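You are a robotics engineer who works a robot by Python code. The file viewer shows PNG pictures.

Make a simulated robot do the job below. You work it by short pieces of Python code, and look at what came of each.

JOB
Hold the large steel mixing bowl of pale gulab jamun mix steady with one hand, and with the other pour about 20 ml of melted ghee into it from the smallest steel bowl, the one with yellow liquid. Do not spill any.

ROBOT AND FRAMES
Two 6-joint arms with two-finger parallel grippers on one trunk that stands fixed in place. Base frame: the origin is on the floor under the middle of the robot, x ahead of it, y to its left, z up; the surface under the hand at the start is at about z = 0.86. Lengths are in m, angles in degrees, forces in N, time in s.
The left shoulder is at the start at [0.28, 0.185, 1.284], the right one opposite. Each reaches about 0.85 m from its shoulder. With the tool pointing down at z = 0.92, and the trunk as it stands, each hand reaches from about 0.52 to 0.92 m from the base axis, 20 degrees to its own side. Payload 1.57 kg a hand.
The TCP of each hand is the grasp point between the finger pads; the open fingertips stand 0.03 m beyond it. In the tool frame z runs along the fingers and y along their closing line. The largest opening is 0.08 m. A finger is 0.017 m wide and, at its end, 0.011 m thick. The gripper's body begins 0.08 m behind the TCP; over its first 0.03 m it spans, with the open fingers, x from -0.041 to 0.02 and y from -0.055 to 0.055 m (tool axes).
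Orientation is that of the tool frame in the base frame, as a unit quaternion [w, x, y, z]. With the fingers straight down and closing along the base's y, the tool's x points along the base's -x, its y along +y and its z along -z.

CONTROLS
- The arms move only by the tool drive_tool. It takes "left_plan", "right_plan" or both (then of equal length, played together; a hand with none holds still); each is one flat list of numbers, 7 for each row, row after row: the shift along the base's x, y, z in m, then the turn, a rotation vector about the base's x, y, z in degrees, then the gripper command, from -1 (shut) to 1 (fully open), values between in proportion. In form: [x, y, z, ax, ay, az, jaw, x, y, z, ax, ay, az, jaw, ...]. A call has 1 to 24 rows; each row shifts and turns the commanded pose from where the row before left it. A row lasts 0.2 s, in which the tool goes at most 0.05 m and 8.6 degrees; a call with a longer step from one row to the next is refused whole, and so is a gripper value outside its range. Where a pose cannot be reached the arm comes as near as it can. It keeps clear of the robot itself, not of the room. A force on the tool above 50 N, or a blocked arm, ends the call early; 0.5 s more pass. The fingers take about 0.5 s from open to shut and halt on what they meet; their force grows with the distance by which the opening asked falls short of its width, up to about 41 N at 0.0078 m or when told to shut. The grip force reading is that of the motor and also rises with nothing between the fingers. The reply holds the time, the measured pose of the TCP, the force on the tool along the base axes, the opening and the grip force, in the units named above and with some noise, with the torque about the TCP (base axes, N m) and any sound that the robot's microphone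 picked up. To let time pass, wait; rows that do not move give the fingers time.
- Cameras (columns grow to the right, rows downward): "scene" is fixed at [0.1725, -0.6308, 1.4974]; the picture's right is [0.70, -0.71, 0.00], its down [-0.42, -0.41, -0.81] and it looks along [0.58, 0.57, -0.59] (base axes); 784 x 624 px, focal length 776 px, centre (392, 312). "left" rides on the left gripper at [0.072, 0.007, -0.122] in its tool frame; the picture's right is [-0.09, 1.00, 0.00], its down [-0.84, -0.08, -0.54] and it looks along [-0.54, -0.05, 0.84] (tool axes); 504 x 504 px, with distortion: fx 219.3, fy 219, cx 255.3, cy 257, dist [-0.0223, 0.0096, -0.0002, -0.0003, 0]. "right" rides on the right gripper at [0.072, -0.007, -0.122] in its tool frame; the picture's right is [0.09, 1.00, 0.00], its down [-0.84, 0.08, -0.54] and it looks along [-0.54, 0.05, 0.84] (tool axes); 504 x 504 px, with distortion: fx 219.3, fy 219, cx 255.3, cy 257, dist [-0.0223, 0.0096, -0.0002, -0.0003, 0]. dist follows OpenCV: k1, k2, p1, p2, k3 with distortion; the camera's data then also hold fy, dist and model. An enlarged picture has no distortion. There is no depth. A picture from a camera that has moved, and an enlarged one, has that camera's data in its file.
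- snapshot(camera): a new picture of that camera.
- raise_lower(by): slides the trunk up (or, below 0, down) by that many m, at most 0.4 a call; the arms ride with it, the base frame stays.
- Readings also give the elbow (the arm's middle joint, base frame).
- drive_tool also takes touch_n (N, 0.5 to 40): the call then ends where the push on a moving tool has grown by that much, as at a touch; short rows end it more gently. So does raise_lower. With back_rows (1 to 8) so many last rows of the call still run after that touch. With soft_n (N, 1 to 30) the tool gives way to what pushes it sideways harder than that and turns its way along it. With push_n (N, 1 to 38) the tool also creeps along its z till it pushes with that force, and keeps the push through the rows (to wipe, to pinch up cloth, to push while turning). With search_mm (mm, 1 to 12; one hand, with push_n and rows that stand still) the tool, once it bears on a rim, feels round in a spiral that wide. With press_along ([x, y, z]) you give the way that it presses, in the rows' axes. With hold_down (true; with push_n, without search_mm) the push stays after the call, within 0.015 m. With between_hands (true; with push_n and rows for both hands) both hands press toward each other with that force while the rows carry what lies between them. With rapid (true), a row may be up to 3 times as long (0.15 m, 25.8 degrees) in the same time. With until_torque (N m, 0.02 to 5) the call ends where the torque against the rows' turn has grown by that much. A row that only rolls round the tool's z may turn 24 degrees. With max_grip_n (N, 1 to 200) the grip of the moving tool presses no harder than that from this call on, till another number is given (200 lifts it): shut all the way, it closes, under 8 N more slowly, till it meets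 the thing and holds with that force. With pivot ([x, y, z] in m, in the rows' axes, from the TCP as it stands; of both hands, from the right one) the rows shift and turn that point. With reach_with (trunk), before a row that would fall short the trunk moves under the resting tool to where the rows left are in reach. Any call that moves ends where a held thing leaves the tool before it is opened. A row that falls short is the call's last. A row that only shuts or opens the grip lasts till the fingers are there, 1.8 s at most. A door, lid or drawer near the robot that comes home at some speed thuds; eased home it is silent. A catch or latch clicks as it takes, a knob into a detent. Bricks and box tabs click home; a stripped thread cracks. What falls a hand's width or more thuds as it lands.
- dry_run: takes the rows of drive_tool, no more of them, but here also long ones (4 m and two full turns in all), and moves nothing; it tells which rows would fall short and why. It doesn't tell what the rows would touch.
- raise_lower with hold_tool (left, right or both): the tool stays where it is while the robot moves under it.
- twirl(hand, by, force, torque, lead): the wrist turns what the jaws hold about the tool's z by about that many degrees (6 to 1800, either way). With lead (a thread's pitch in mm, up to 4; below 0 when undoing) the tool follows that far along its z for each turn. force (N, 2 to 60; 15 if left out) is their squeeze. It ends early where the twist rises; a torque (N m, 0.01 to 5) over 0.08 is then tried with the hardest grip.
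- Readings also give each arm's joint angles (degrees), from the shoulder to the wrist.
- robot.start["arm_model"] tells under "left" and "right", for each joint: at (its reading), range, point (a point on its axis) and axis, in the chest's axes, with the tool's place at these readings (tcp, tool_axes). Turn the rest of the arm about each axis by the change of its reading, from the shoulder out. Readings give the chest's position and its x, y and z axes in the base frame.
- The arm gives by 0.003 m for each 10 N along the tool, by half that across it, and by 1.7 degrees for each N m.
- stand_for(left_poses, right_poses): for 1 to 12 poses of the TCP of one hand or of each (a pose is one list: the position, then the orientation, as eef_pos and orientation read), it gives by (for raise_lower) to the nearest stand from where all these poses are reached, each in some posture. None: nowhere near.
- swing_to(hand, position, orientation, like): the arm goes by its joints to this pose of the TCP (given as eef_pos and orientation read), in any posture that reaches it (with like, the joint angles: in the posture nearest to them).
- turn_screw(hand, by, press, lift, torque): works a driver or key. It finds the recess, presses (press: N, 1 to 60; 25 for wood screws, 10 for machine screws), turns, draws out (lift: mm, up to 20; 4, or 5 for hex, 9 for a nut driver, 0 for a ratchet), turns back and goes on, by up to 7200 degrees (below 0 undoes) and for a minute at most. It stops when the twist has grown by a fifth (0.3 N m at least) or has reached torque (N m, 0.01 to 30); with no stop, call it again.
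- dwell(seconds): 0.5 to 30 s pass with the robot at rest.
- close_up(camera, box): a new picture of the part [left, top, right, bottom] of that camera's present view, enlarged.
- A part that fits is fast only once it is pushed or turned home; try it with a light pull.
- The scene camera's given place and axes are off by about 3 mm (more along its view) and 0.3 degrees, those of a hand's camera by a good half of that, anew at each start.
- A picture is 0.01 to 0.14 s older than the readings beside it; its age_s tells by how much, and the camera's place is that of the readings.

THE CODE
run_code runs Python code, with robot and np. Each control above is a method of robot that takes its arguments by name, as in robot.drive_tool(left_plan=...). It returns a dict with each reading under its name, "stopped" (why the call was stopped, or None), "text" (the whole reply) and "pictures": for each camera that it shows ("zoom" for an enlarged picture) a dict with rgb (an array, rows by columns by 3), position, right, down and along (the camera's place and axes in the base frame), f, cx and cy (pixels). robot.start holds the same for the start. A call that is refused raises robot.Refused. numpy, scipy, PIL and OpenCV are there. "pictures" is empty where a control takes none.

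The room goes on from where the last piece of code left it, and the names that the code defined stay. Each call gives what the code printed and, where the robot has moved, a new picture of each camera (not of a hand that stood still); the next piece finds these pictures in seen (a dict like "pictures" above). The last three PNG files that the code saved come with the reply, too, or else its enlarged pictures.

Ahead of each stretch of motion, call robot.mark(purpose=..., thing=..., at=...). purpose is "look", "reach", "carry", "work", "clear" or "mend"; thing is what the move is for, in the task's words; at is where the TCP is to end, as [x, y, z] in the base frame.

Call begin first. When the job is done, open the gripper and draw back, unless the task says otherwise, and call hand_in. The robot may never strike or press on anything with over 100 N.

Request:
begin()

```text
The code runs in /workdir/runs/start0.
time: 0.0
left_eef_pos: [0.5577, 0.1201, 1.1633]
left_orientation: [0.0, 0.0, 1.0, 0.001]
left_ft_force: [-0.7, -1.4, 0.6]
left_moment: [0.04, -0.02, 0.0]
left_gripper_width: 0.0799
left_gripper_force: 0.0
left_joint angles: [-13.1, 8.9, 0.0, 135.2, 0.0, 35.9, 13.1]
left_elbow: [0.3637, 0.1616, 1.6042]
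right_eef_pos: [0.543, -0.2831, 1.2012]
right_orientation: [0.0, 0.0, 1.0, 0.0]
right_ft_force: [0.4, 0.9, -0.8]
right_moment: [-0.06, 0.0, 0.05]
right_gripper_width: 0.0802
right_gripper_force: 0.1
right_joint angles: [20.2, 2.9, 0.0, 132.9, 0.0, 44.2, -20.2]
right_elbow: [0.3282, -0.2042, 1.6103]
trunk travel left (down, up): [-0.879, 0.111]
chest position: [0.2805, 0.0001, 1.2839]
chest axes: [[1.0, 0.0, -0.0001], [0.0, 1.0, 0.0], [0.0001, 0.0, 1.0]]
at 0 s; pictures: scene, right, left
```

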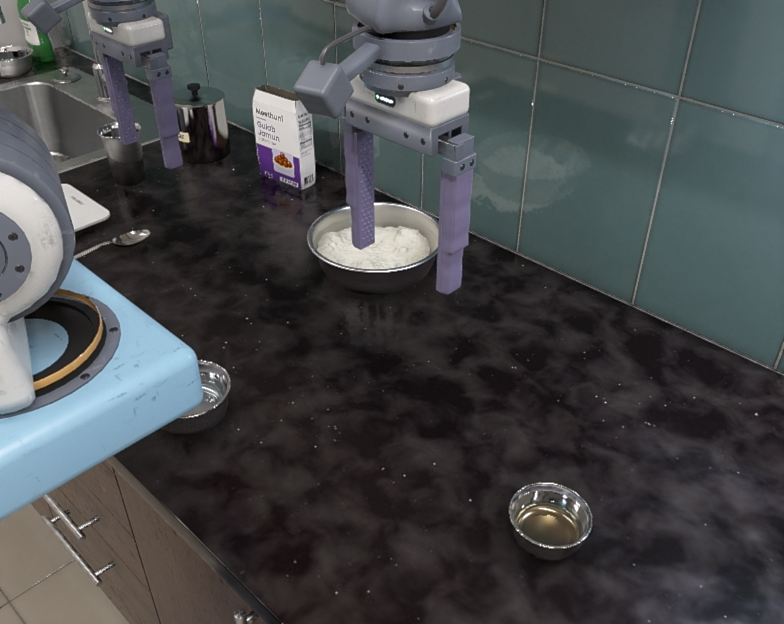

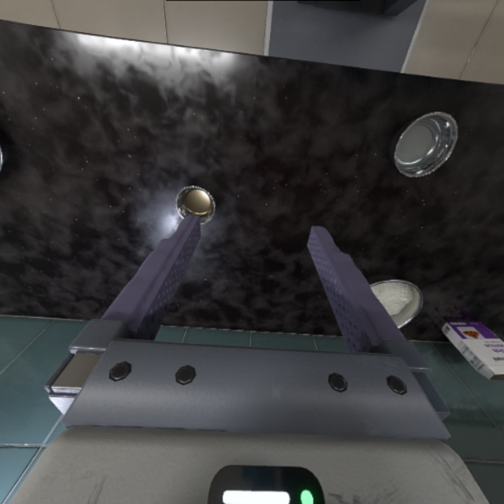

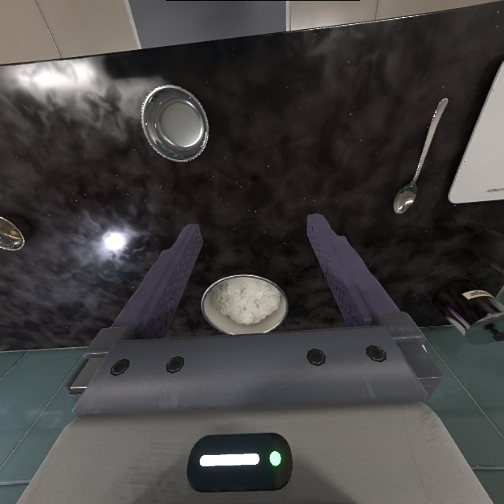

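```python
from PIL import Image
print(robot.start.keys())
P=robot.start['pictures']
for k,p in P.items():
    print(k,{a:b for a,b in p.items() if a!='rgb'})
print(robot.start['arm_model'])
Z={}
def cu(name,cam,box):
    r=robot.close_up(camera=cam,box=box); z=r['pictures']['zoom']; Z[name]=z
    Image.fromarray(z['rgb']).save(name+'.png'); print(name,z['rgb'].shape,{a:b for a,b in z.items() if a!='rgb'}); return z
cu('s_ghee','scene',[490,460,615,585])
cu('s_big','scene',[290,170,460,310])
cu('r_ghee','right',[154,160,238,244])
```

```text
dict_keys(['stopped', 'text', 'time', 'left_eef_pos', 'left_orientation', 'left_ft_force', 'left_moment', 'left_gripper_width', 'left_gripper_force', 'left_joint angles', 'left_elbow', 'right_eef_pos', 'right_orientation', 'right_ft_force', 'right_moment', 'right_gripper_width', 'right_gripper_force', 'right_joint angles', 'right_elbow', 'trunk travel left (down, up)', 'chest position', 'chest axes', 'pictures', 'arm_model'])
scene {'position': array([ 0.1725, -0.6308,  1.4974]), 'right': array([ 0.7031, -0.7111,  0.    ]), 'down': array([-0.417 , -0.4123, -0.81  ]), 'along': array([ 0.576 ,  0.5695, -0.5864]), 'f': 776.1, 'cx': 392.0, 'cy': 312.0, 'age_s': 0.09}
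right {'position': array([ 0.4715, -0.2882,  1.3244]), 'right': array([-0.0915,  0.9958,  0.    ]), 'down': array([0.8371, 0.0769, 0.5415]), 'along': array([ 0.5393,  0.0496, -0.8406]), 'f': 219.3, 'cx': 255.3, 'cy': 257.0, 'fy': 219.0, 'dist': array([-0.0223,  0.0096, -0.0002, -0.0003,  0.    ]), 'model': 'radial', 'age_s': 0.048}
left {'position': array([0.4876, 0.1272, 1.2846]), 'right': array([ 9.010e-02,  9.959e-01, -3.000e-04]), 'down': array([ 0.8372, -0.0755,  0.5417]), 'along': array([ 0.5394, -0.049 , -0.8406]), 'f': 219.3, 'cx': 255.3, 'cy': 257.0, 'fy': 219.0, 'dist': array([-0.0223,  0.0096, -0.0002, -0.0003,  0.    ]), 'model': 'radial', 'age_s': 0.043}
{'left': {'at': [-13.1, 8.94, 0.0, 135.19, 0.0, 35.86, 13.1], 'range': [[-112.0, 112.0], [-18.0, 155.0], [0.0, 0.0], [2.0, 147.0], [-164.0, 164.0], [-115.0, 115.0], [-172.0, 172.0]], 'point': [[-0.0001, 0.185, -0.0999], [-0.0001, 0.185, 0.0001], [0.0148, 0.1816, 0.0975], [0.0837, 0.1655, 0.3192], [0.165, 0.1466, 0.2645], [0.2781, 0.1203, 0.1039], [0.2781, 0.1203, 0.0339]], 'axis': [[-0.0001, 0.0, 1.0], [0.2267, 0.974, 0.0], [0.0, 0.0, 0.0], [0.2267, 0.974, 0.0], [-0.5707, 0.1329, 0.8103], [0.2267, 0.974, 0.0], [-0.0001, 0.0, 1.0]], 'slides': [False, False, False, False, False, False, False], 'tcp': [0.2781, 0.1203, -0.1211], 'tool_axes': [[-1.0, 0.0, -0.0001], [0.0, 1.0, 0.0], [0.0001, 0.0, -1.0]]}, 'right': {'at': [20.23, 2.88, 0.0, 132.9, -0.01, 44.21, -20.23], 'range': [[-112.0, 112.0], [-18.0, 155.0], [0.0, 0.0], [2.0, 147.0], [-164.0, 164.0], [-115.0, 115.0], [-172.0, 172.0]], 'point': [[-0.0001, -0.185, -0.0999], [-0.0001, -0.185, 0.0001], [0.0045, -0.1867, 0.0986], [0.0486, -0.2029, 0.3265], [0.1335, -0.2342, 0.2844], [0.2632, -0.282, 0.1424], [0.2632, -0.282, 0.0724]], 'axis': [[0.0001, 0.0, -1.0], [0.3459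, 0.9383, 0.0], [0.0, 0.0, 0.0], [0.3459, 0.9383, 0.0], [0.6544, -0.2412, -0.7167], [0.3458, 0.9383, -0.0001], [0.0001, -0.0001, -1.0]], 'slides': [False, False, False, False, False, False, False], 'tcp': [0.2632, -0.282, -0.0826], 'tool_axes': [[-1.0, -0.0001, -0.0001], [-0.0001, 1.0, -0.0001], [0.0001, -0.0001, -1.0]]}}
s_ghee (624, 784, 3) {'position': array([ 0.1725, -0.6308,  1.4974]), 'right': array([ 0.7031, -0.7111,  0.    ]), 'down': array([-0.417 , -0.4123, -0.81  ]), 'along': array([ 0.576 ,  0.5695, -0.5864]), 'f': 3874.4, 'cx': -409.2, 'cy': -738.8, 'age_s': 0.09}
s_big (624, 784, 3) {'position': array([ 0.1725, -0.6308,  1.4974]), 'right': array([ 0.7031, -0.7111,  0.    ]), 'down': array([-0.417 , -0.4123, -0.81  ]), 'along': array([ 0.576 ,  0.5695, -0.5864]), 'f': 3459.3, 'cx': 467.8, 'cy': 632.9, 'age_s': 0.09}
r_ghee (504, 504, 3) {'position': array([ 0.4715, -0.2882,  1.3244]), 'right': array([-0.0915,  0.9958,  0.    ]), 'down': array([0.8371, 0.0769, 0.5415]), 'along': array([ 0.5393,  0.0496, -0.8406]), 'f': 1302.8, 'cx': 606.3, 'cy': 581.2, 'age_s': 0.048}
at 0 s; pictures: s_ghee.png, s_big.png, r_ghee.png
```

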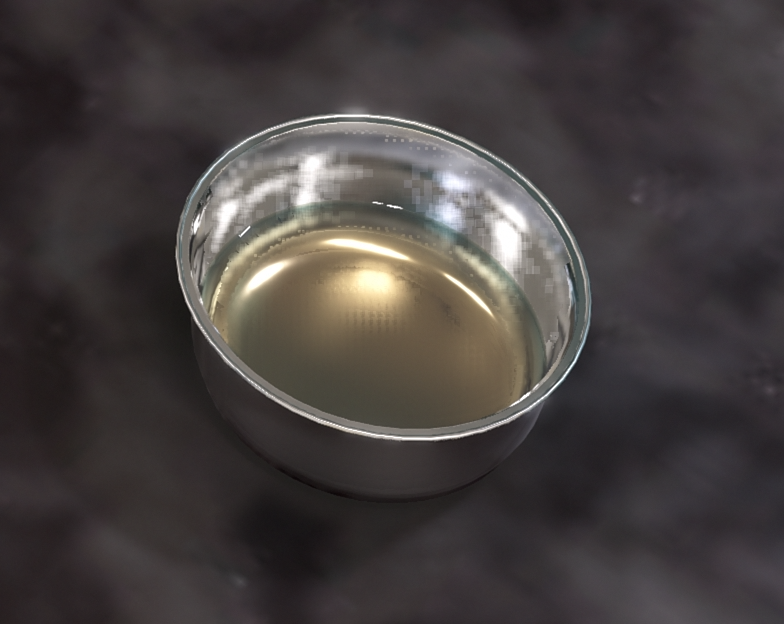

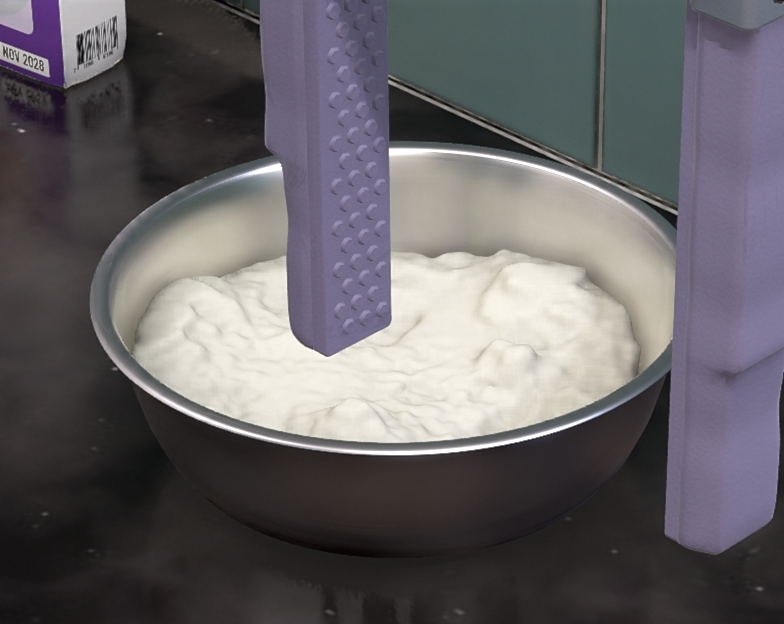

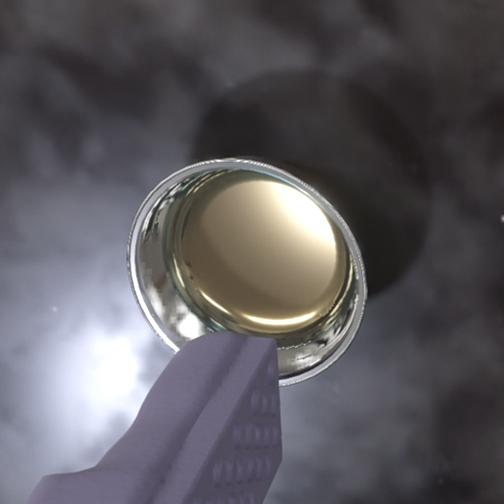

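```python
cu('l_big','left',[190,252,298,360])
cu('l_ghee','left',[0,192,84,276])
cu('r_big','right',[350,260,434,344])
```

```text
l_big (504, 504, 3) {'position': array([0.4876, 0.1272, 1.2846]), 'right': array([ 9.010e-02,  9.959e-01, -3.000e-04]), 'down': array([ 0.8372, -0.0755,  0.5417]), 'along': array([ 0.5394, -0.049 , -0.8406]), 'f': 1016.1, 'cx': 304.5, 'cy': 23.2, 'age_s': 0.043}
l_ghee (504, 504, 3) {'position': array([0.4876, 0.1272, 1.2846]), 'right': array([ 9.010e-02,  9.959e-01, -3.000e-04]), 'down': array([ 0.8372, -0.0755,  0.5417]), 'along': array([ 0.5394, -0.049 , -0.8406]), 'f': 1296.5, 'cx': 1526.5, 'cy': 389.3, 'age_s': 0.043}
r_big (504, 504, 3) {'position': array([ 0.4715, -0.2882,  1.3244]), 'right': array([-0.0915,  0.9958,  0.    ]), 'down': array([0.8371, 0.0769, 0.5415]), 'along': array([ 0.5393,  0.0496, -0.8406]), 'f': 1286.6, 'cx': -558.2, 'cy': -16.1, 'age_s': 0.048}
at 0 s; pictures: l_big.png, l_ghee.png, r_big.png
```

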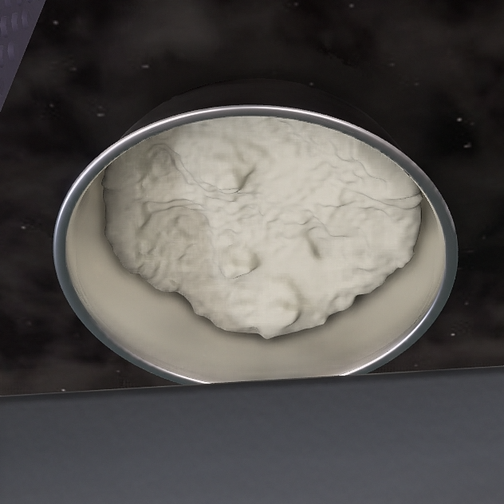

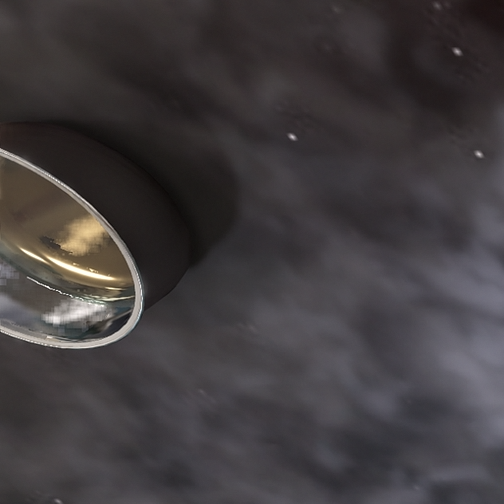

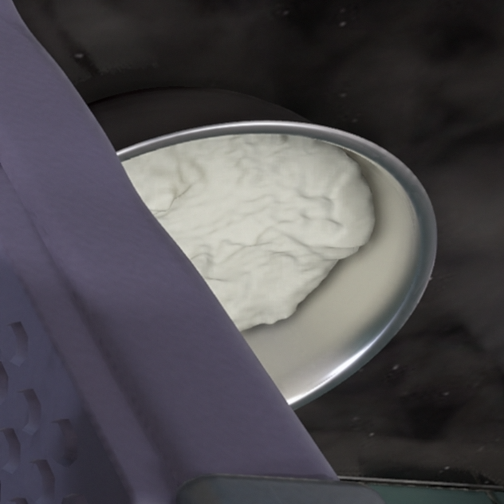

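```python
from scipy.optimize import least_squares
from PIL import ImageDraw
def ray(c,u,v):
    d=c['along']+c['right']*(u-c['cx'])/c['f']+c['down']*(v-c['cy'])/c.get('fy',c['f']); return d/np.linalg.norm(d)
def onz(c,u,v,z):
    d=ray(c,u,v); return c['position']+d*(z-c['position'][2])/d[2]
def proj(c,p):
    q=np.atleast_2d(p)-c['position']; z=q@c['along']
    x=q@c['right']/z; y=q@c['down']/z
    if 'dist' in c:
        k=c['dist']; r2=x*x+y*y; s=1+k[0]*r2+k[1]*r2*r2; x=x*s;y=y*s
    return np.c_[c['cx']+c['f']*x,c['cy']+c.get('fy',c['f'])*y]
def fitc(obs,x0):
    def res(x):
        o=[]
        for n,pts in obs.items():
            for u,v in pts:
                p=onz(Z[n],u,v,x[2]); o.append(np.hypot(p[0]-x[0],p[1]-x[1])-x[3])
        return np.array(o)*1000
    r=least_squares(res,x0); return r.x,np.round(r.fun,1)
og={'s_ghee':[(176,255),(352,113),(592,305),(420,442),(230,150),(300,413),(500,160),(540,403),(205,335)],
 'r_ghee':[(127,260),(232,157),(367,288),(295,383),(160,183),(320,190),(150,327)],
 'l_ghee':[(143,300),(70,349),(0,148),(100,215)]}
ob={'s_big':[(90,302),(410,141),(400,456),(200,176),(200,420),(600,410),(600,174)],
'l_big':[(53,245),(255,104),(458,255),(130,133),(400,153),(110,343),(420,338)],
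'r_big':[(437,240),(270,121),(370,360),(150,139),(400,161)]}
print(fitc(og,[.6,-.4,.9,.04])); print(fitc(ob,[.85,.07,.92,.09]))
for n in og:
  for z in (.885,.89,.895,.9):
    pts=np.array([onz(Z[n],u,v,z) for u,v in og[n]])
    r=least_squares(lambda x:np.hypot(pts[:,0]-x[0],pts[:,1]-x[1])-x[2],[.6,-.4,.04]);print(n,z,r.x.round(4))
for n in ob:
  for z in (.91,.92,.93):
    pts=np.array([onz(Z[n],u,v,z) for u,v in ob[n]])
    r=least_squares(lambda x:np.hypot(pts[:,0]-x[0],pts[:,1]-x[1])-x[2],[.85,.07,.09]);print(n,z,r.x.round(4))
```

```text
(array([ 0.63332375, -0.39359797,  0.89769743,  0.04012343]), array([ 1.3, -0.3, -1.9,  0. ,  0.5,  0.4, -2. , -1.4,  1. ,  1.6, -1. ,
       -1.5,  0.7, -0.1, -1.3,  2.4,  0.8,  0.6, -0.2,  0.5]))
(array([0.8532553 , 0.07130278, 0.93009707, 0.09903444]), array([ 2.8, -1.2,  4.3,  2.4,  4.2, -0.3, -0.1,  0.7, -0.3, -1.5,  0.2,
       -2.2, -1.7, -0.7, -0.7, -3.9,  3.8, -2.8, -3. ]))
s_ghee 0.885 [ 0.6418 -0.3875  0.0405]
s_ghee 0.89 [ 0.638  -0.3895  0.0402]
s_ghee 0.895 [ 0.6341 -0.3915  0.0399]
s_ghee 0.9 [ 0.6303 -0.3935  0.0395]
r_ghee 0.885 [ 0.6395 -0.3982  0.0415]
r_ghee 0.89 [ 0.6375 -0.397   0.041 ]
r_ghee 0.895 [ 0.6356 -0.3957  0.0405]
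r_ghee 0.9 [ 0.6337 -0.3945  0.0401]
l_ghee 0.885 [ 0.6388 -0.4101  0.0414]
l_ghee 0.89 [ 0.6369 -0.4033  0.0409]
l_ghee 0.895 [ 0.635  -0.3966  0.0404]
l_ghee 0.9 [ 0.6331 -0.3899  0.0399]
s_big 0.91 [0.8747 0.0966 0.104 ]
s_big 0.92 [0.8627 0.0842 0.1022]
s_big 0.93 [0.8508 0.0718 0.1004]
l_big 0.91 [0.8735 0.0674 0.1037]
l_big 0.92 [0.8632 0.069  0.101 ]
l_big 0.93 [0.8529 0.0706 0.0982]
r_big 0.91 [0.8792 0.0893 0.1065]
r_big 0.92 [0.8693 0.0802 0.1039]
r_big 0.93 [0.8595 0.071  0.1014]
at 0 s; pictures: none, as the robot has not moved
```

```python
z=cu('s_ghee2','scene',[496,478,606,566])
im=(255*(z['rgb']/255.)**0.55).astype(np.uint8)
Image.fromarray(im).resize((1568,1248),Image.LANCZOS).save('a.png')
S=P['scene']
for n,(u,v) in {'wall1':(470,232),'wall2':(633,305),'wall3':(780,372),'edge1':(120,460),'edge2':(280,620),'box':(302,190),'box2':(260,178),'box3':(316,183),'can':(205,160),'tumbler':(128,182),'spoon':(135,238)}.items():
    print(n,onz(S,u,v,.86).round(3))
print('bowl2',onz(P['left'],175,123,.9))
print('right obj',onz(P['right'],2,157,.9))
```

```text
s_ghee2 (624, 784, 3) {'position': array([ 0.1725, -0.6308,  1.4974]), 'right': array([ 0.7031, -0.7111,  0.    ]), 'down': array([-0.417 , -0.4123, -0.81  ]), 'along': array([ 0.576 ,  0.5695, -0.5864]), 'f': 5503.4, 'cx': -735.5, 'cy': -1177.1, 'age_s': 0.09}
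wall1 [1.047 0.054 0.86 ]
wall2 [ 1.051 -0.243  0.86 ]
wall3 [ 1.052 -0.452  0.86 ]
edge1 [0.388 0.006 0.86 ]
edge2 [ 0.389 -0.274  0.86 ]
box [0.95  0.364 0.86 ]
box2 [0.927 0.456 0.86 ]
box3 [0.986 0.368 0.86 ]
can [0.9   0.593 0.86 ]
tumbler [0.748 0.614 0.86 ]
spoon [0.652 0.426 0.86 ]
bowl2 [0.48567991 0.00660695 0.9       ]
right obj [ 0.57400444 -0.73126409  0.9       ]
at 0 s; pictures: s_ghee2.png, a.png
```

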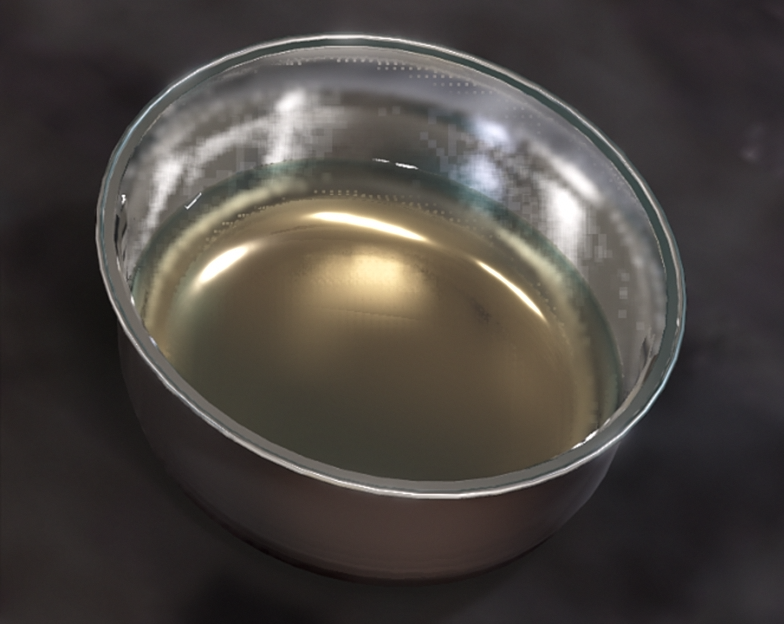

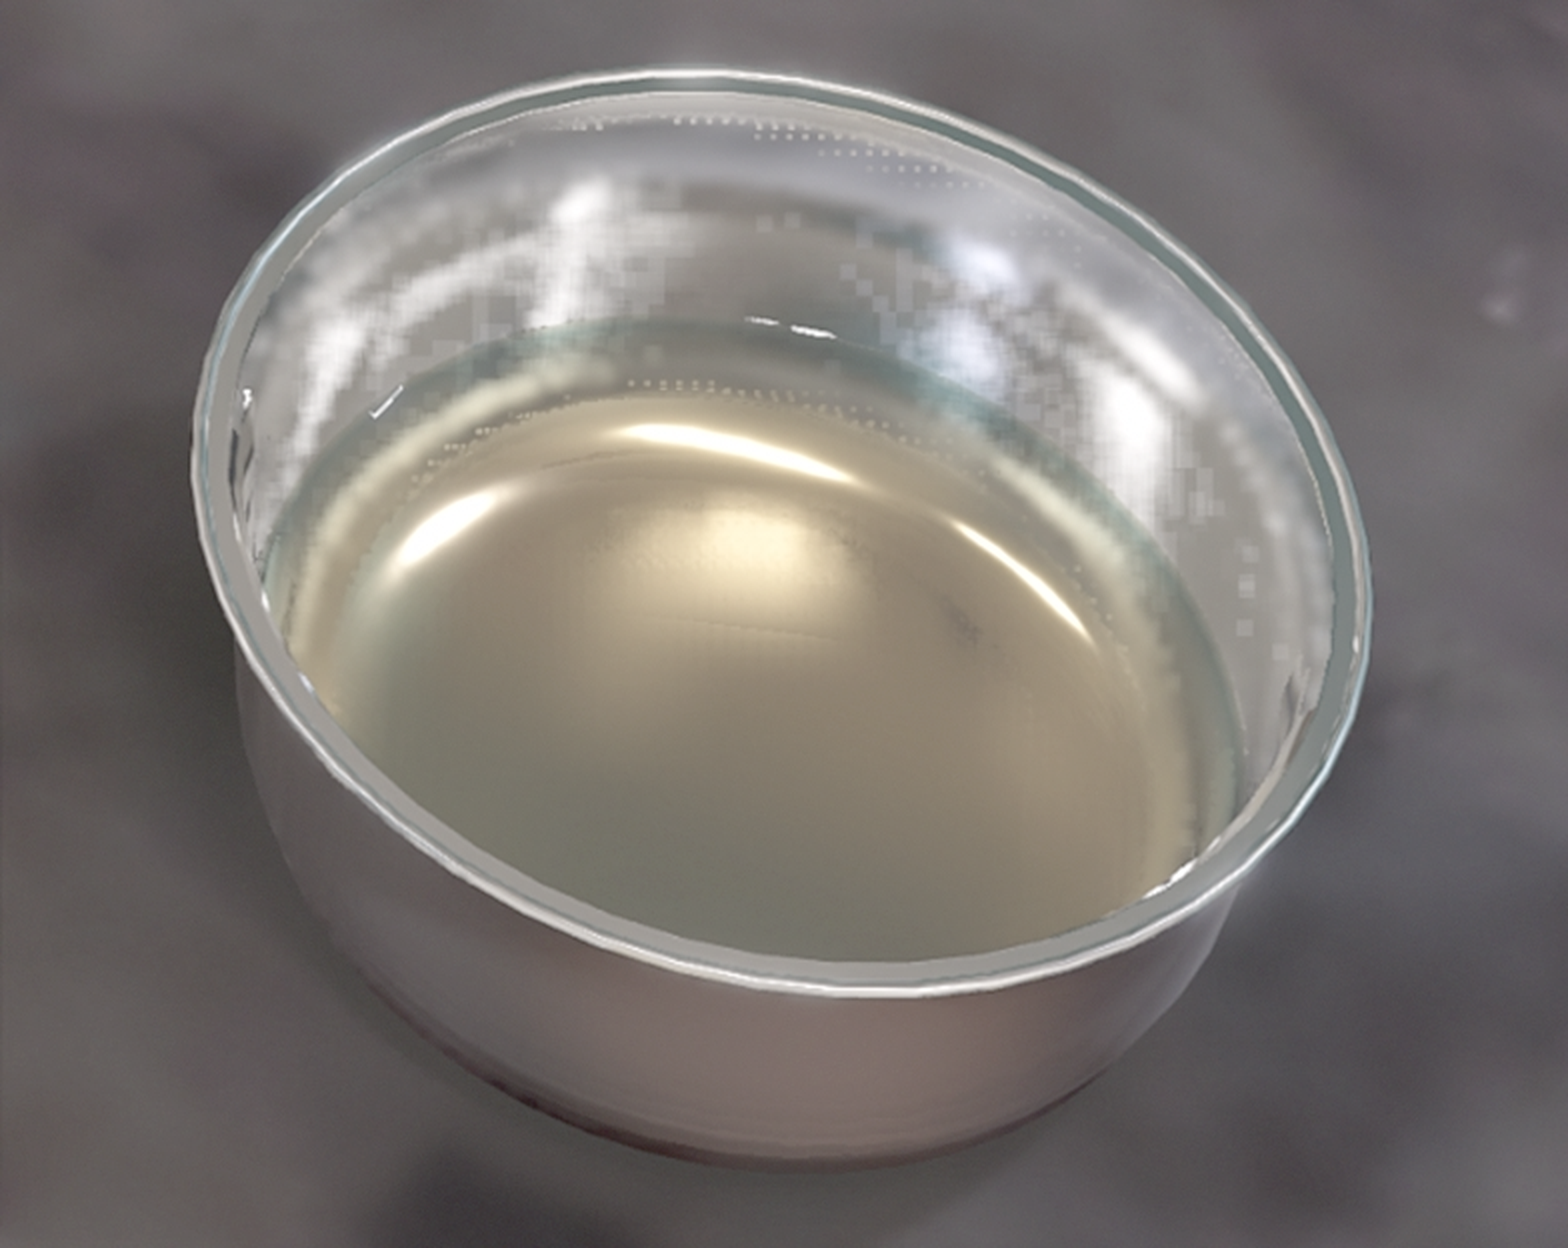

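```python
c=Z['s_ghee2']
outer=np.array([(191,460),(700,67),(1375,590),(870,1000),(300,203),(1000,115),(1250,310),(1310,800),(1100,958),(520,912),(290,725),(460,108),(215,595)])/2
inner=np.array([(700,92),(1335,590),(870,962),(228,460),(1100,918),(520,866),(1000,143),(1250,352),(330,215),(340,725),(1290,770)])/2
liq=np.array([(265,558),(310,478),(385,402),(470,353),(560,326),(660,315),(762,321),(830,335),(920,370),(1000,415),(1090,490),(1170,588),(1220,680),(1240,770)])/2
def fz(c,pts,z):
    q=np.array([onz(c,u,v,z) for u,v in pts])
    r=least_squares(lambda x:np.hypot(q[:,0]-x[0],q[:,1]-x[1])-x[2],[*q[:,:2].mean(0),.04]);return r.x,(r.fun*1000).round(2)
print(fz(c,outer,.8965)); xi,_=fz(c,inner,.897); print(xi,_)
for z in (.872,.875,.878,.881): print(z,fz(c,liq,z))
def res(x):
    q=np.array([onz(c,u,v,x[0]) for u,v in liq]); return (np.hypot(q[:,0]-xi[0],q[:,1]-xi[1])-x[1])*1000
r=least_squares(res,[.877,.035]);print(r.x,r.fun.round(2))
sil=np.array([(235,680),(245,760),(275,850),(330,940),(400,1012),(500,1088),(620,1142),(800,1172),(950,1155),(1060,1105),(1150,1030),(1205,965),(1238,890)])/2
zs=np.arange(.856,.897,.002)
for z in zs:
    q=np.array([onz(c,u,v,z) for u,v in sil]); d=np.hypot(q[:,0]-xi[0],q[:,1]-xi[1])*1000
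    print(round(z,3),d.min().round(1),d.round(1))
```

```text
(array([ 0.63322558, -0.39196858,  0.04005107]), array([-0.07, -0.36, -0.08,  0.23, -0.13,  1.23, -0.24, -0.37, -0.17,
        0.2 ,  0.1 , -0.47,  0.14]))
[ 0.63327124 -0.39199339  0.03749325] [-0.6  -0.33  0.18  0.05 -0.01 -0.14  0.86 -0.22  0.05  0.03  0.13]
0.872 (array([ 0.63664237, -0.38978461,  0.03382616]), array([ 0.11, -0.24, -0.21, -0.04,  0.03,  0.17,  0.35,  0.4 ,  0.09,
       -0.17, -0.58, -0.54,  0.1 ,  0.54]))
0.875 (array([ 0.63441591, -0.39094075,  0.0336639 ]), array([ 0.11, -0.24, -0.21, -0.04,  0.03,  0.17,  0.34,  0.4 ,  0.09,
       -0.17, -0.58, -0.54,  0.1 ,  0.54]))
0.878 (array([ 0.63218945, -0.39209688,  0.03350164]), array([ 0.11, -0.24, -0.21, -0.04,  0.03,  0.17,  0.34,  0.4 ,  0.09,
       -0.17, -0.57, -0.54,  0.1 ,  0.54]))
0.881 (array([ 0.629963  , -0.39325302,  0.03333938]), array([ 0.11, -0.23, -0.2 , -0.04,  0.03,  0.17,  0.34,  0.39,  0.09,
       -0.17, -0.57, -0.54,  0.09,  0.54]))
[0.87675818 0.0335968 ] [ 0.49  0.13  0.12  0.23  0.24  0.29  0.39  0.38 -0.01 -0.34 -0.84 -0.89
 -0.31  0.11]
0.856 23.5 [36.2 33.4 30.6 27.9 25.7 24.2 23.5 23.9 25.9 28.1 31.1 34.2 37.2]
0.858 25.0 [35.7 33.3 30.8 28.6 26.7 25.6 25.  25.4 26.9 28.7 31.2 34.  36.6]
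0.86 26.5 [35.4 33.2 31.2 29.3 27.8 27.  26.5 26.8 28.  29.3 31.4 33.8 36.1]
0.862 28.1 [35.1 33.3 31.6 30.1 28.9 28.4 28.1 28.2 29.1 30.1 31.7 33.8 35.7]
0.864 29.6 [34.9 33.4 32.1 31.  30.1 29.8 29.6 29.7 30.3 30.9 32.  33.7 35.4]
0.866 31.2 [34.8 33.6 32.7 31.9 31.3 31.2 31.2 31.2 31.5 31.7 32.5 33.8 35.1]
0.868 32.5 [34.7 33.9 33.3 32.9 32.5 32.7 32.7 32.7 32.8 32.6 32.9 34.  34.9]
0.87 33.5 [34.7 34.2 34.  33.9 33.8 34.1 34.2 34.1 34.  33.6 33.5 34.2 34.8]
0.872 34.1 [34.8 34.6 34.7 35.  35.  35.6 35.8 35.6 35.3 34.6 34.1 34.5 34.8]
0.874 34.8 [35.  35.1 35.6 36.1 36.3 37.  37.3 37.1 36.6 35.7 34.8 34.9 34.8]
0.876 34.9 [35.2 35.7 36.4 37.2 37.7 38.5 38.9 38.6 38.  36.8 35.6 35.3 34.9]
0.878 35.1 [35.6 36.3 37.3 38.4 39.  40.  40.4 40.1 39.3 37.9 36.4 35.9 35.1]
0.88 35.4 [36.  37.  38.3 39.6 40.4 41.5 41.9 41.6 40.7 39.1 37.3 36.4 35.4]
0.882 35.8 [36.4 37.7 39.3 40.8 41.7 43.  43.5 43.1 42.1 40.2 38.2 37.1 35.8]
0.884 36.2 [37.  38.5 40.3 42.  43.1 44.4 45.  44.6 43.5 41.5 39.1 37.8 36.2]
0.886 36.7 [37.6 39.4 41.4 43.3 44.5 45.9 46.6 46.2 44.9 42.7 40.1 38.6 36.7]
0.888 37.3 [38.2 40.3 42.5 44.6 45.9 47.4 48.1 47.7 46.3 44.  41.2 39.4 37.3]
0.89 37.9 [39.  41.2 43.7 45.9 47.3 48.9 49.6 49.2 47.7 45.2 42.2 40.2 37.9]
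0.892 38.6 [39.7 42.2 44.8 47.2 48.8 50.4 51.2 50.7 49.1 46.5 43.4 41.2 38.6]
0.894 39.3 [40.6 43.2 46.  48.6 50.2 52.  52.7 52.2 50.6 47.9 44.5 42.1 39.3]
0.896 40.1 [41.5 44.3 47.3 49.9 51.6 53.5 54.3 53.8 52.  49.2 45.7 43.1 40.1]
at 0 s; pictures: none, as the robot has not moved
```

```python
from scipy.spatial.transform import Rotation as Ro, Slerp
c=Z['s_big']; xb,_=fz(c,ob['s_big'],.93); print(xb,_)
sil=np.array([(134,390),(150,430),(180,472),(230,513),(300,545),(400,558),(500,542),(570,510),(620,468),(650,425),(667,380)])
for z in np.arange(.86,.93,.006):
    q=np.array([onz(c,u,v,z) for u,v in sil]); d=np.hypot(q[:,0]-xb[0],q[:,1]-xb[1])*1000
    print(round(z,3),d.min().round(1))
print('inner rim',fz(c,[(108,302),(410,153),(400,440),(200,407),(600,397),(200,188),(600,185)],.93))
def q2R(q): return Ro.from_quat([q[1],q[2],q[3],q[0]])
def R2q(R): x=R.as_quat(); return [x[3],x[0],x[1],x[2]]
def rv(ax,deg): ax=np.array(ax,float); return Ro.from_rotvec(ax/np.linalg.norm(ax)*np.radians(deg))
def uv(a): return np.array([np.cos(np.radians(a)),np.sin(np.radians(a)),0])
EZ=np.array([0,0,1.])
def toolR(az,slope,xsign,lean):
    # pinch at azimuth az; top leans outward by slope; tool x = xsign*tangent; top leans toward tool +x by lean
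    r=uv(az); t=np.cross(EZ,r)
    z=-(EZ*np.cos(np.radians(slope))+r*np.sin(np.radians(slope))); x=xsign*t; y=np.cross(z,x)
    return Ro.from_matrix(np.c_[x,y,z])*rv([0,1,0],-lean)
G=np.array([.6338,-.3940,.897]); B=np.array([.853,.071,.93])
for az in (180,195,210):
    R=toolR(az,12,1,25); print(az,R.as_matrix().round(2).T)
print(toolR(108,20,1,0).as_matrix().round(2).T)
im=(255*(c['rgb']/255.)**0.5).astype(np.uint8); Image.fromarray(im).save('a.png')
```

```text
[0.85076899 0.07183694 0.10043696] [-0.87 -1.    1.38  0.63  0.31 -1.59  1.14]
0.86 54.5
0.866 63.2
0.872 71.0
0.878 76.8
0.884 81.0
0.89 84.4
0.896 86.7
0.902 87.9
0.908 89.4
0.914 92.0
0.92 95.5
0.926 99.8
inner rim (array([0.85046313, 0.07179091, 0.09370982]), array([-0.11, -2.82, -1.04,  1.09, -0.41,  0.96,  2.34]))
180 [[ 0.09 -0.91 -0.41]
 [-0.98 -0.   -0.21]
 [ 0.19  0.42 -0.89]]
195 [[ 0.32 -0.85 -0.41]
 [-0.94 -0.25 -0.21]
 [ 0.07  0.46 -0.89]]
210 [[ 0.53 -0.74 -0.41]
 [-0.85 -0.49 -0.21]
 [-0.05  0.46 -0.89]]
[[-0.95 -0.31  0.  ]
 [-0.29  0.89 -0.34]
 [ 0.11 -0.33 -0.94]]
at 0 s; pictures: a.png
```

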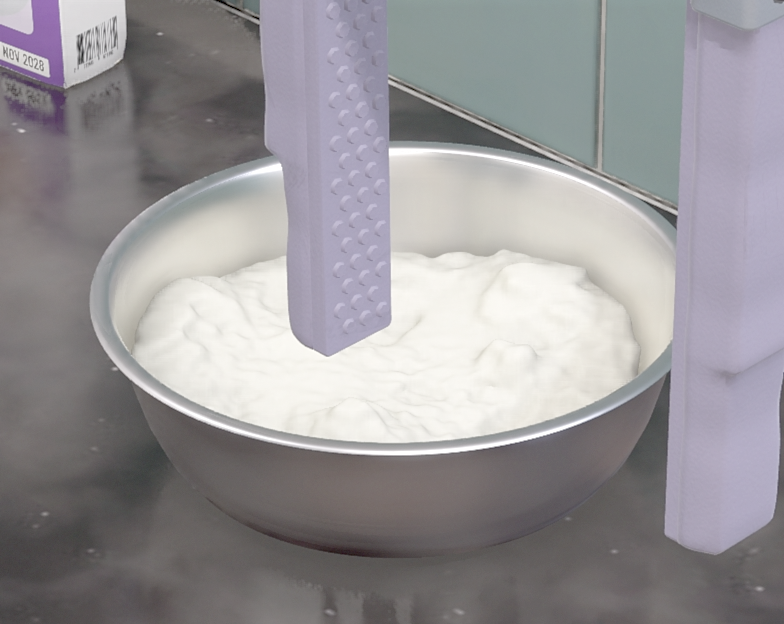

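```python
last=robot.start
def meas(h,r=None):
    r=r or last; return np.array(r[h+'_eef_pos']),q2R(r[h+'_orientation'])
def ease(n): 
    t=np.arange(n+1)/n; return (1-np.cos(np.pi*t))/2
def bez(ps,s):
    ps=[np.array(p,float) for p in ps]
    while len(ps)>1: ps=[a*(1-s)+b*s for a,b in zip(ps[:-1],ps[1:])]
    return ps[0]
def path(ps,R0,R1,n):
    sl=Slerp([0,1],Ro.concatenate([R0,R1])); return [(bez(ps,s),sl(min(s,1))) for s in ease(n)]
def rows(poses,jaw):
    n=len(poses)-1; j=np.broadcast_to(jaw,(n,)); o=[]
    for i in range(n):
        (p0,R0),(p1,R1)=poses[i],poses[i+1]
        o+=list(p1-p0)+list(np.degrees((R1*R0.inv()).as_rotvec()))+[j[i]]
    return [float(v) for v in o]
def jaw(w): return w/0.04-1
def show(r):
    global last; last=r; print(r['text'])
AZ=195
RG=toolR(AZ,11,1,25)
tipG=G+uv(AZ)*0.0365-EZ*0.0135
pG=tipG-RG.apply([0,0,.03])
preG=pG-RG.apply([0,0,.045])
AZL=108
RL=toolR(AZL,16,1,0)
tipL=B+uv(AZL)*0.091-EZ*0.02
pL=tipL-RL.apply([0,0,.03]); preL=pL-RL.apply([0,0,.055])
print(pG,preG,pL,preL)
pr,Rr=meas('right'); pl,Rl=meas('left')
n=16
planR=rows(path([pr,preG-RG.apply([0,0,.08]),preG],Rr,RG,n),np.linspace(1,jaw(.028),n))
planL=rows(path([pl,preL-RL.apply([0,0,.10]),preL],Rl,RL,n),np.linspace(1,jaw(.034),n))
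print(robot.dry_run(left_plan=planL,right_plan=planR)['text'])
# pour poses
d=uv(AZ-90); axp=np.cross(EZ,d)
lip0=G+d*.039
for th,lipz in ((0,.985),(30,.97),(55,.96),(65,.96)):
    lip=np.r_[B[:2]-d[:2]*.015,lipz]; Q=rv(axp,th) 
    p=lip+Q.apply(pG-lip0); R=Q*RG
    print(th,p.round(3),'wrist',(p-R.apply([0,0,.225])).round(3),robot.dry_run(left_plan=rows([(pl,Rl),(pL,RL),(pL,RL)],0),right_plan=rows([(pr,Rr),(pG,RG),(p,R)],0))['text'])
print('left wrist',pL-RL.apply([0,0,.225]))
cu('r_obj','right',[0,110,90,200]);
```

```text
[ 0.59681398 -0.41703617  0.91018969] [ 0.59421939 -0.43742009  0.95022423] [0.82232415 0.16541054 0.93883785] [0.81763944 0.17982861 0.99170724]
right hand would fall short: row 14, 15, 16 (row 14: joint 6 at its end (1 is at the shoulder); short by 0.005 m and 3.0 degrees; another posture of the arm reaches the last pose; with reach_with the robot looks for a place from which the rows are in reach)
0 [ 0.83  -0.004  0.998] wrist [ 0.817 -0.106  1.198] right hand would fall short: row 1, 2 (row 1: joint 6 at its end (1 is at the shoulder); short by 0.04 m and 13.0 degrees; another posture of the arm reaches the last pose; with reach_with the robot looks for a place from which the rows are in reach)
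30 [0.826 0.009 1.007] wrist [0.784 0.016 1.228] right hand would fall short: row 1, 2 (row 1: joint 6 at its end (1 is at the shoulder); short by 0.04 m and 13.0 degrees; another posture of the arm reaches the last pose; with reach_with the robot looks for a place from which the rows are in reach)
55 [0.821 0.028 1.01 ] wrist [0.756 0.123 1.203] right hand would fall short: row 1, 2 (row 1: joint 6 at its end (1 is at the shoulder); short by 0.04 m and 13.0 degrees; another posture of the arm reaches the last pose; with reach_with the robot looks for a place from which the rows are in reach)
65 [0.819 0.036 1.012] wrist [0.745 0.163 1.183] right hand would fall short: row 1, 2 (row 1: joint 6 at its end (1 is at the shoulder); short by 0.04 m and 13.0 degrees; the last pose is in reach with the trunk moved by -0.15 m; with reach_with the robot looks for a place from which the rows are in reach)
left wrist [0.80315941 0.22439355 1.15512173]
r_obj (504, 504, 3) {'position': array([ 0.4715, -0.2882,  1.3244]), 'right': array([-0.0915,  0.9958,  0.    ]), 'down': array([0.8371, 0.0769, 0.5415]), 'along': array([ 0.5393,  0.0496, -0.8406]), 'f': 1210.1, 'cx': 1424.5, 'cy': 821.8, 'age_s': 0.048}
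at 0 s; pictures: scene, r_obj.png
```

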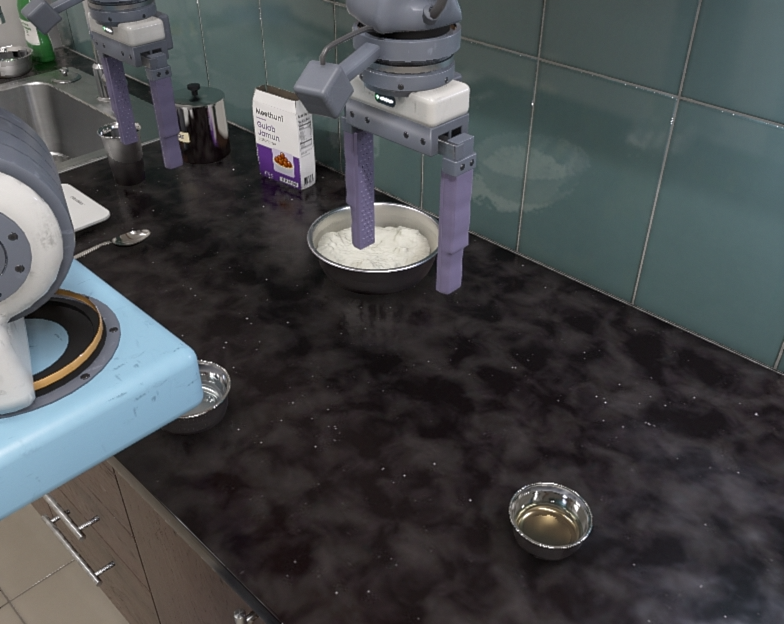

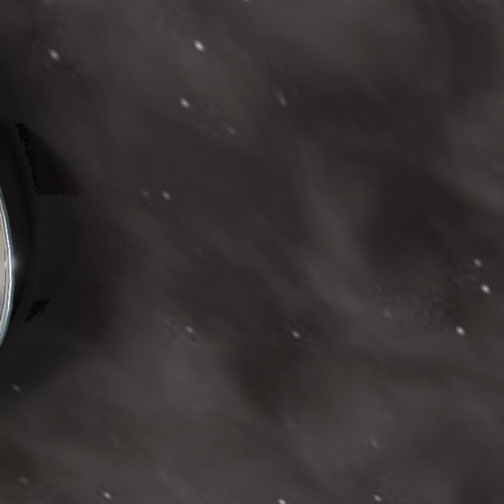

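```python
AM=robot.start['arm_model']; CH=np.array(robot.start['chest position'])
def fk(h,q,dz=0,full=False):
    m=AM[h]; R=Ro.identity(); t=np.zeros(3); pts=[]
    for i in range(7):
        a=np.array(m['axis'][i]); p=np.array(m['point'][i]); pts.append(R.apply(p)+t+CH+EZ*dz)
        if np.linalg.norm(a)<.5: continue
        Q=rv(a,q[i]-m['at'][i]); t=t+R.apply(p-Q.apply(p)); R=R*Q
    o=(R.apply(m['tcp'])+t+CH+EZ*dz, R*Ro.from_matrix(np.array(m['tool_axes']).T))
    return (o,pts) if full else o
def ik(h,p,R,q0,dz=0):
    idx=[0,1,3,4,5,6]
    def f(x):
        q=np.zeros(7); q[idx]=x; a,b=fk(h,q,dz); return np.r_[(a-p)*5,(b*R.inv()).as_rotvec()]
    r=least_squares(f,np.array(q0)[idx],method='lm',xtol=1e-5,ftol=1e-5); q=np.zeros(7); q[idx]=r.x; return q,np.linalg.norm(r.fun)
q0=np.array(robot.start['right_joint angles'])
for dz in (0,-.1):
  for az in (150,165,180,195):
    for lean in (0,15,25):
        R=toolR(az,11,1,lean); p=G+uv(az)*0.0365-EZ*0.0135-R.apply([0,0,.03])
        q,e=ik('right',p,R,q0,dz); print(dz,az,lean,q.round(0),round(e,3))
for dz in (0,-.1):
  for az in (180,195,210):
   for lean in (0,15,25):
    R0=toolR(az,11,1,lean); p0=G+uv(az)*0.0365-EZ*0.0135-R0.apply([0,0,.03]); d=uv(az-90);lip0=G+d*.039
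    q=np.array([-15,50,0,60,0,60,-100.]); s=''
    for th,lipz in ((0,.985),(30,.97),(55,.96)):
        lip=np.r_[B[:2]-d[:2]*.015,lipz]; Q=rv(np.cross(EZ,d),th)
        q,e=ik('right',lip+Q.apply(p0-lip0),Q*R0,q,dz); s+=f' {q.round(0)} {e:.2f}'
    print(dz,az,lean,s)
```

```text
0 150 0 [ 31.  58.   0. 123.  -1. -13. -90.] 0.0
0 150 15 [ 42.  60.   0. 121. -65. -19. -39.] 0.0
0 150 25 [  49.   63.    0.  116.   92.   27. -203.] 0.0
0 165 0 [ 35.  58.   0. 122. -18. -12. -91.] 0.0
0 165 15 [  44.   61.    0.  116.   85.   18. -205.] 0.0
0 165 25 [  50.   64.    0.  109.   65.   30. -190.] 0.0
0 180 0 [ 38.  59.   0. 120. -42. -10. -86.] 0.0
0 180 15 [  46.   62.    0.  110.   58.   22. -193.] 0.0
0 180 25 [  49.   66.    0.  100.   45.   35. -183.] 0.0
0 195 0 [ 40.  59.   0. 117. -76.  -9. -69.] 0.0
0 195 15 [  45.   63.    0.  103.   39.   27. -189.] 0.0
0 195 25 [  48.   68.    0.   92.   31.   43. -182.] 0.0
-0.1 150 0 [ 31.  40.   0. 130. -17.  -1. -74.] 0.0
-0.1 150 15 [  42.   42.    0.  127. -100.  -17.   -2.] 0.0
-0.1 150 25 [  49.   45.    0.  124. -107.  -28.   -1.] 0.0
-0.1 165 0 [  35.   40.    0.  129. -102.   -4.   -8.] 0.0
-0.1 165 15 [  44.   43.    0.  122.   57.   22. -176.] 0.0
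-0.1 165 25 [  50.   48.    0.  116.   52.   34. -175.] 0.0
-0.1 180 0 [  38.   41.    0.  127.   59.    8. -186.] 0.0
-0.1 180 15 [  46.   45.    0.  116.   41.   28. -175.] 0.0
-0.1 180 25 [  49.   50.    0.  108.   38.   42. -174.] 0.0
-0.1 195 0 [  40.   42.    0.  123.   45.   13. -190.] 0.0
-0.1 195 15 [  45.   48.    0.  109.   30.   35. -179.] 0.0
-0.1 195 25 [  48.   53.    0.   99.   27.   49. -177.] 0.0
0 180 0  [-22.  61.   0.  77.  -8.  33. -61.] 0.00 [-34.  75.   0.  50. -34.  67. -42.] 0.00 [-40.  97.   0.  13. -49.  94. -50.] 0.11
0 180 15  [-16.  59.   0.  83.  27.  26. -99.] 0.00 [-28.  66.   0.  66. -24.  49. -50.] 0.00 [-37.  89.   0.  24. -38.  85. -50.] 0.00
0 180 25  [ -11.   60.    0.   84.   51.   30. -125.] 0.00 [-24.  62.   0.  73. -13.  39. -61.] 0.00 [-34.  76.   0.  46. -32.  70. -49.] 0.00
0 195 0  [-20.  62.   0.  74.  -2.  33. -84.] 0.00 [-33.  70.   0.  62. -41.  53. -49.] 0.00 [-41.  88.   0.  35. -55.  81. -48.] 0.00
0 195 15  [ -13.   63.    0.   73.   27.   36. -114.] 0.00 [-26.  64.   0.  70. -25.  41. -65.] 0.00 [-36.  75.   0.  54. -46.  65. -49.] 0.00
0 195 25  [  -8.   66.    0.   70.   40.   43. -128.] 0.00 [-22.  62.   0.  71.  -9.  37. -81.] 0.00 [-33.  70.   0.  60. -39.  56. -55.] 0.00
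0 210 0  [ -18.   65.    0.   68.    4.   37. -105.] 0.00 [-31.  66.   0.  71. -48.  41. -56.] 0.00 [-40.  77.   0.  62. -68.  63. -40.] 0.00
0 210 15  [ -11.   70.    0.   59.   24.   49. -126.] 0.00 [-24.  64.   0.  71. -23.  36. -82.] 0.00 [-35.  69.   0.  68. -57.  50. -50.] 0.00
0 210 25  [  -7.   76.    0.   48.   32.   60. -132.] 0.00 [ -20.   64.    0.   68.   -4.   38. -102.] 0.00 [-31.  66.   0.  70. -45.  43. -63.] 0.00
-0.1 180 0  [-22.  50.   0.  77.  -6.  43. -63.] 0.00 [-34.  64.   0.  53. -32.  73. -47.] 0.00 [-40.  89.   0.  13. -50. 102. -57.] 0.06
-0.1 180 15  [-16.  47.   0.  84.  20.  36. -91.] 0.00 [-28.  55.   0.  67. -21.  57. -54.] 0.00 [-37.  74.   0.  36. -38.  88. -52.] 0.00
-0.1 180 25  [ -11.   48.    0.   86.   40.   37. -112.] 0.00 [-24.  51.   0.  73. -11.  49. -64.] 0.00 [-34.  65.   0.  49. -31.  76. -53.] 0.00
-0.1 195 0  [-20.  51.   0.  74.  -1.  44. -84.] 0.00 [-33.  58.   0.  65. -37.  60. -55.] 0.00 [-41.  73.   0.  48. -55.  82. -50.] 0.00
-0.1 195 15  [ -13.   52.    0.   74.   22.   45. -108.] 0.00 [-26.  53.   0.  71. -21.  50. -70.] 0.00 [-36.  63.   0.  59. -44.  70. -55.] 0.00
-0.1 195 25  [  -8.   55.    0.   72.   35.   51. -121.] 0.00 [-22.  52.   0.  72.  -8.  47. -84.] 0.00 [-33.  59.   0.  63. -36.  63. -61.] 0.00
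-0.1 210 0  [ -18.   54.    0.   68.    3.   47. -104.] 0.00 [-31.  54.   0.  74. -42.  48. -65.] 0.00 [-40.  63.   0.  70. -66.  65. -46.] 0.00
-0.1 210 15  [ -11.   59.    0.   60.   21.   57. -121.] 0.00 [-24.  53.   0.  72. -19.  45. -88.] 0.00 [-35.  57.   0.  72. -52.  55. -59.] 0.00
-0.1 210 25  [  -7.   64.    0.   52.   30.   67. -128.] 0.00 [ -20.   54.    0.   68.   -4.   48. -103.] 0.00 [-31.  54.   0.  72. -40.  50. -71.] 0.00
at 0 s; pictures: none, as the robot has not moved
```

```python
for xs,azs in ((1,(90,105,120,135)),(-1,(250,270,290,310))):
  for az in azs:
    for lean in (25,32):
        R=toolR(az,11,xs,lean); p=G+uv(az)*0.0365-EZ*0.0135-R.apply([0,0,.03])
        q,e=ik('right',p,R,[35,55,0,125,20,25,-60]); q2,e=ik('right',p-R.apply([0,0,.045]),R,q); print(xs,az,lean,q.round(0),q2.round(0),round(e,3))
for xs,azs in ((1,(165,175,185)),(-1,(0,15,30))):
  for az in azs:
    R0=toolR(az,11,xs,30); p0=G+uv(az)*0.0365-EZ*0.0135-R0.apply([0,0,.03]); d=uv(az-90*xs);lip0=G+d*.039
    q=np.array([-15,50,0,60,0,60,-100.]); s=''
    for th,lipz in ((0,.985),(30,.97),(55,.96)):
        lip=np.r_[B[:2]-d[:2]*.015,lipz]; Q=rv(np.cross(EZ,d),th)
        q,e=ik('right',lip+Q.apply(p0-lip0),Q*R0,q); s+=f' {q.round(0)} {e:.2f}'
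    print(xs,az,s)
print(ik('left',pL,RL,robot.start['left_joint angles']))
```

```text
1 90 25 [ 28.  63.   0. 130.  -4. -40. -27.] [ 28.  55.   0. 138.  -4. -41. -27.] 0.0
1 90 32 [ 31.  66.   0. 132. -10. -52. -26.] [ 33.  60.   0. 141. -11. -54. -27.] 0.0
1 105 25 [ 35.  63.   0. 130. -20. -39. -34.] [ 37.  55.   0. 138. -21. -39. -35.] 0.0
1 105 32 [ 40.  66.   0. 131. -27. -48. -34.] [ 43.  59.   0. 139. -29. -48. -36.] 0.0
1 120 25 [ 41.  63.   0. 127. -38. -34. -38.] [ 45.  55.   0. 134. -41. -33. -37.] 0.0
1 120 32 [ 47.  65.   0. 127. -47. -41. -36.] [ 51.  58.   0. 133. -51. -40. -36.] 0.0
1 135 25 [  46.   63.    0.  123.  120.   29. -215.] [  50.   55.    0.  128.  113.   28. -211.] 0.0
1 135 32 [  51.   65.    0.  120.  109.   35. -209.] [  55.   58.    0.  125.  101.   34. -206.] 0.0
-1 250 25 [  48.   63.    0.  119.  133.   28. -158.] [  51.   55.    0.  126.  128.   28. -157.] 0.0
-1 250 32 [  50.   65.    0.  122.  140.   39. -169.] [  53.   58.    0.  130.  138.   39. -170.] 0.0
-1 270 25 [  50.   64.    0.  109.   95.   26. -141.] [  53.   57.    0.  114.   88.   26. -136.] 0.0
-1 270 32 [  53.   66.    0.  112.  107.   33. -156.] [  57.   59.    0.  118.  102.   33. -154.] 0.0
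-1 290 25 [  49.   67.    0.   98.   62.   31. -125.] [  52.   60.    0.  102.   56.   33. -121.] 0.0
-1 290 32 [  52.   68.    0.  100.   73.   35. -138.] [  56.   62.    0.  103.   67.   37. -135.] 0.0
-1 310 25 [  47.   70.    0.   87.   42.   41. -120.] [  49.   64.    0.   89.   38.   44. -118.] 0.0
-1 310 32 [  50.   72.    0.   86.   49.   45. -129.] [  53.   67.    0.   88.   45.   48. -127.] 0.0
1 165  [ -13.   57.    0.   95.   82.   22. -142.] 0.00 [-25.  60.   0.  76. -10.  36. -49.] 0.00 [-33.  80.   0.  35. -24.  78. -42.] 0.00
1 175  [ -10.   60.    0.   88.   65.   29. -136.] 0.00 [-23.  60.   0.  76.  -7.  35. -62.] 0.00 [-33.  75.   0.  47. -27.  68. -47.] 0.00
1 185  [  -8.   64.    0.   79.   53.   38. -134.] 0.00 [-21.  61.   0.  74.  -4.  35. -77.] 0.00 [-32.  71.   0.  56. -31.  60. -53.] 0.00
-1 0  [ -7.  92.   0.  13.  32.  78. -87.] 0.13 [-17.  88.   0.  13.   3.  79. -68.] 0.20 [-26.  89.   0.  13. -18.  83. -56.] 0.34
-1 15  [ -8.  92.   0.  13.  29.  78. -98.] 0.28 [-18.  88.   0.  13.   1.  77. -81.] 0.26 [-28.  89.   0.  13. -22.  80. -68.] 0.31
-1 30  [ -11.   91.    0.   13.   26.   78. -108.] 0.42 [-20.  88.   0.  13.  -1.  75. -94.] 0.30 [-29.  90.   0.  13. -25.  76. -80.] 0.27
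(array([ 4.2977009 , 69.46297355,  0.        , 73.44395308, 26.90640592,
       36.27234317, -8.01627513]), np.float64(2.8441347386389847e-12))
at 0 s; pictures: none, as the robot has not moved
```

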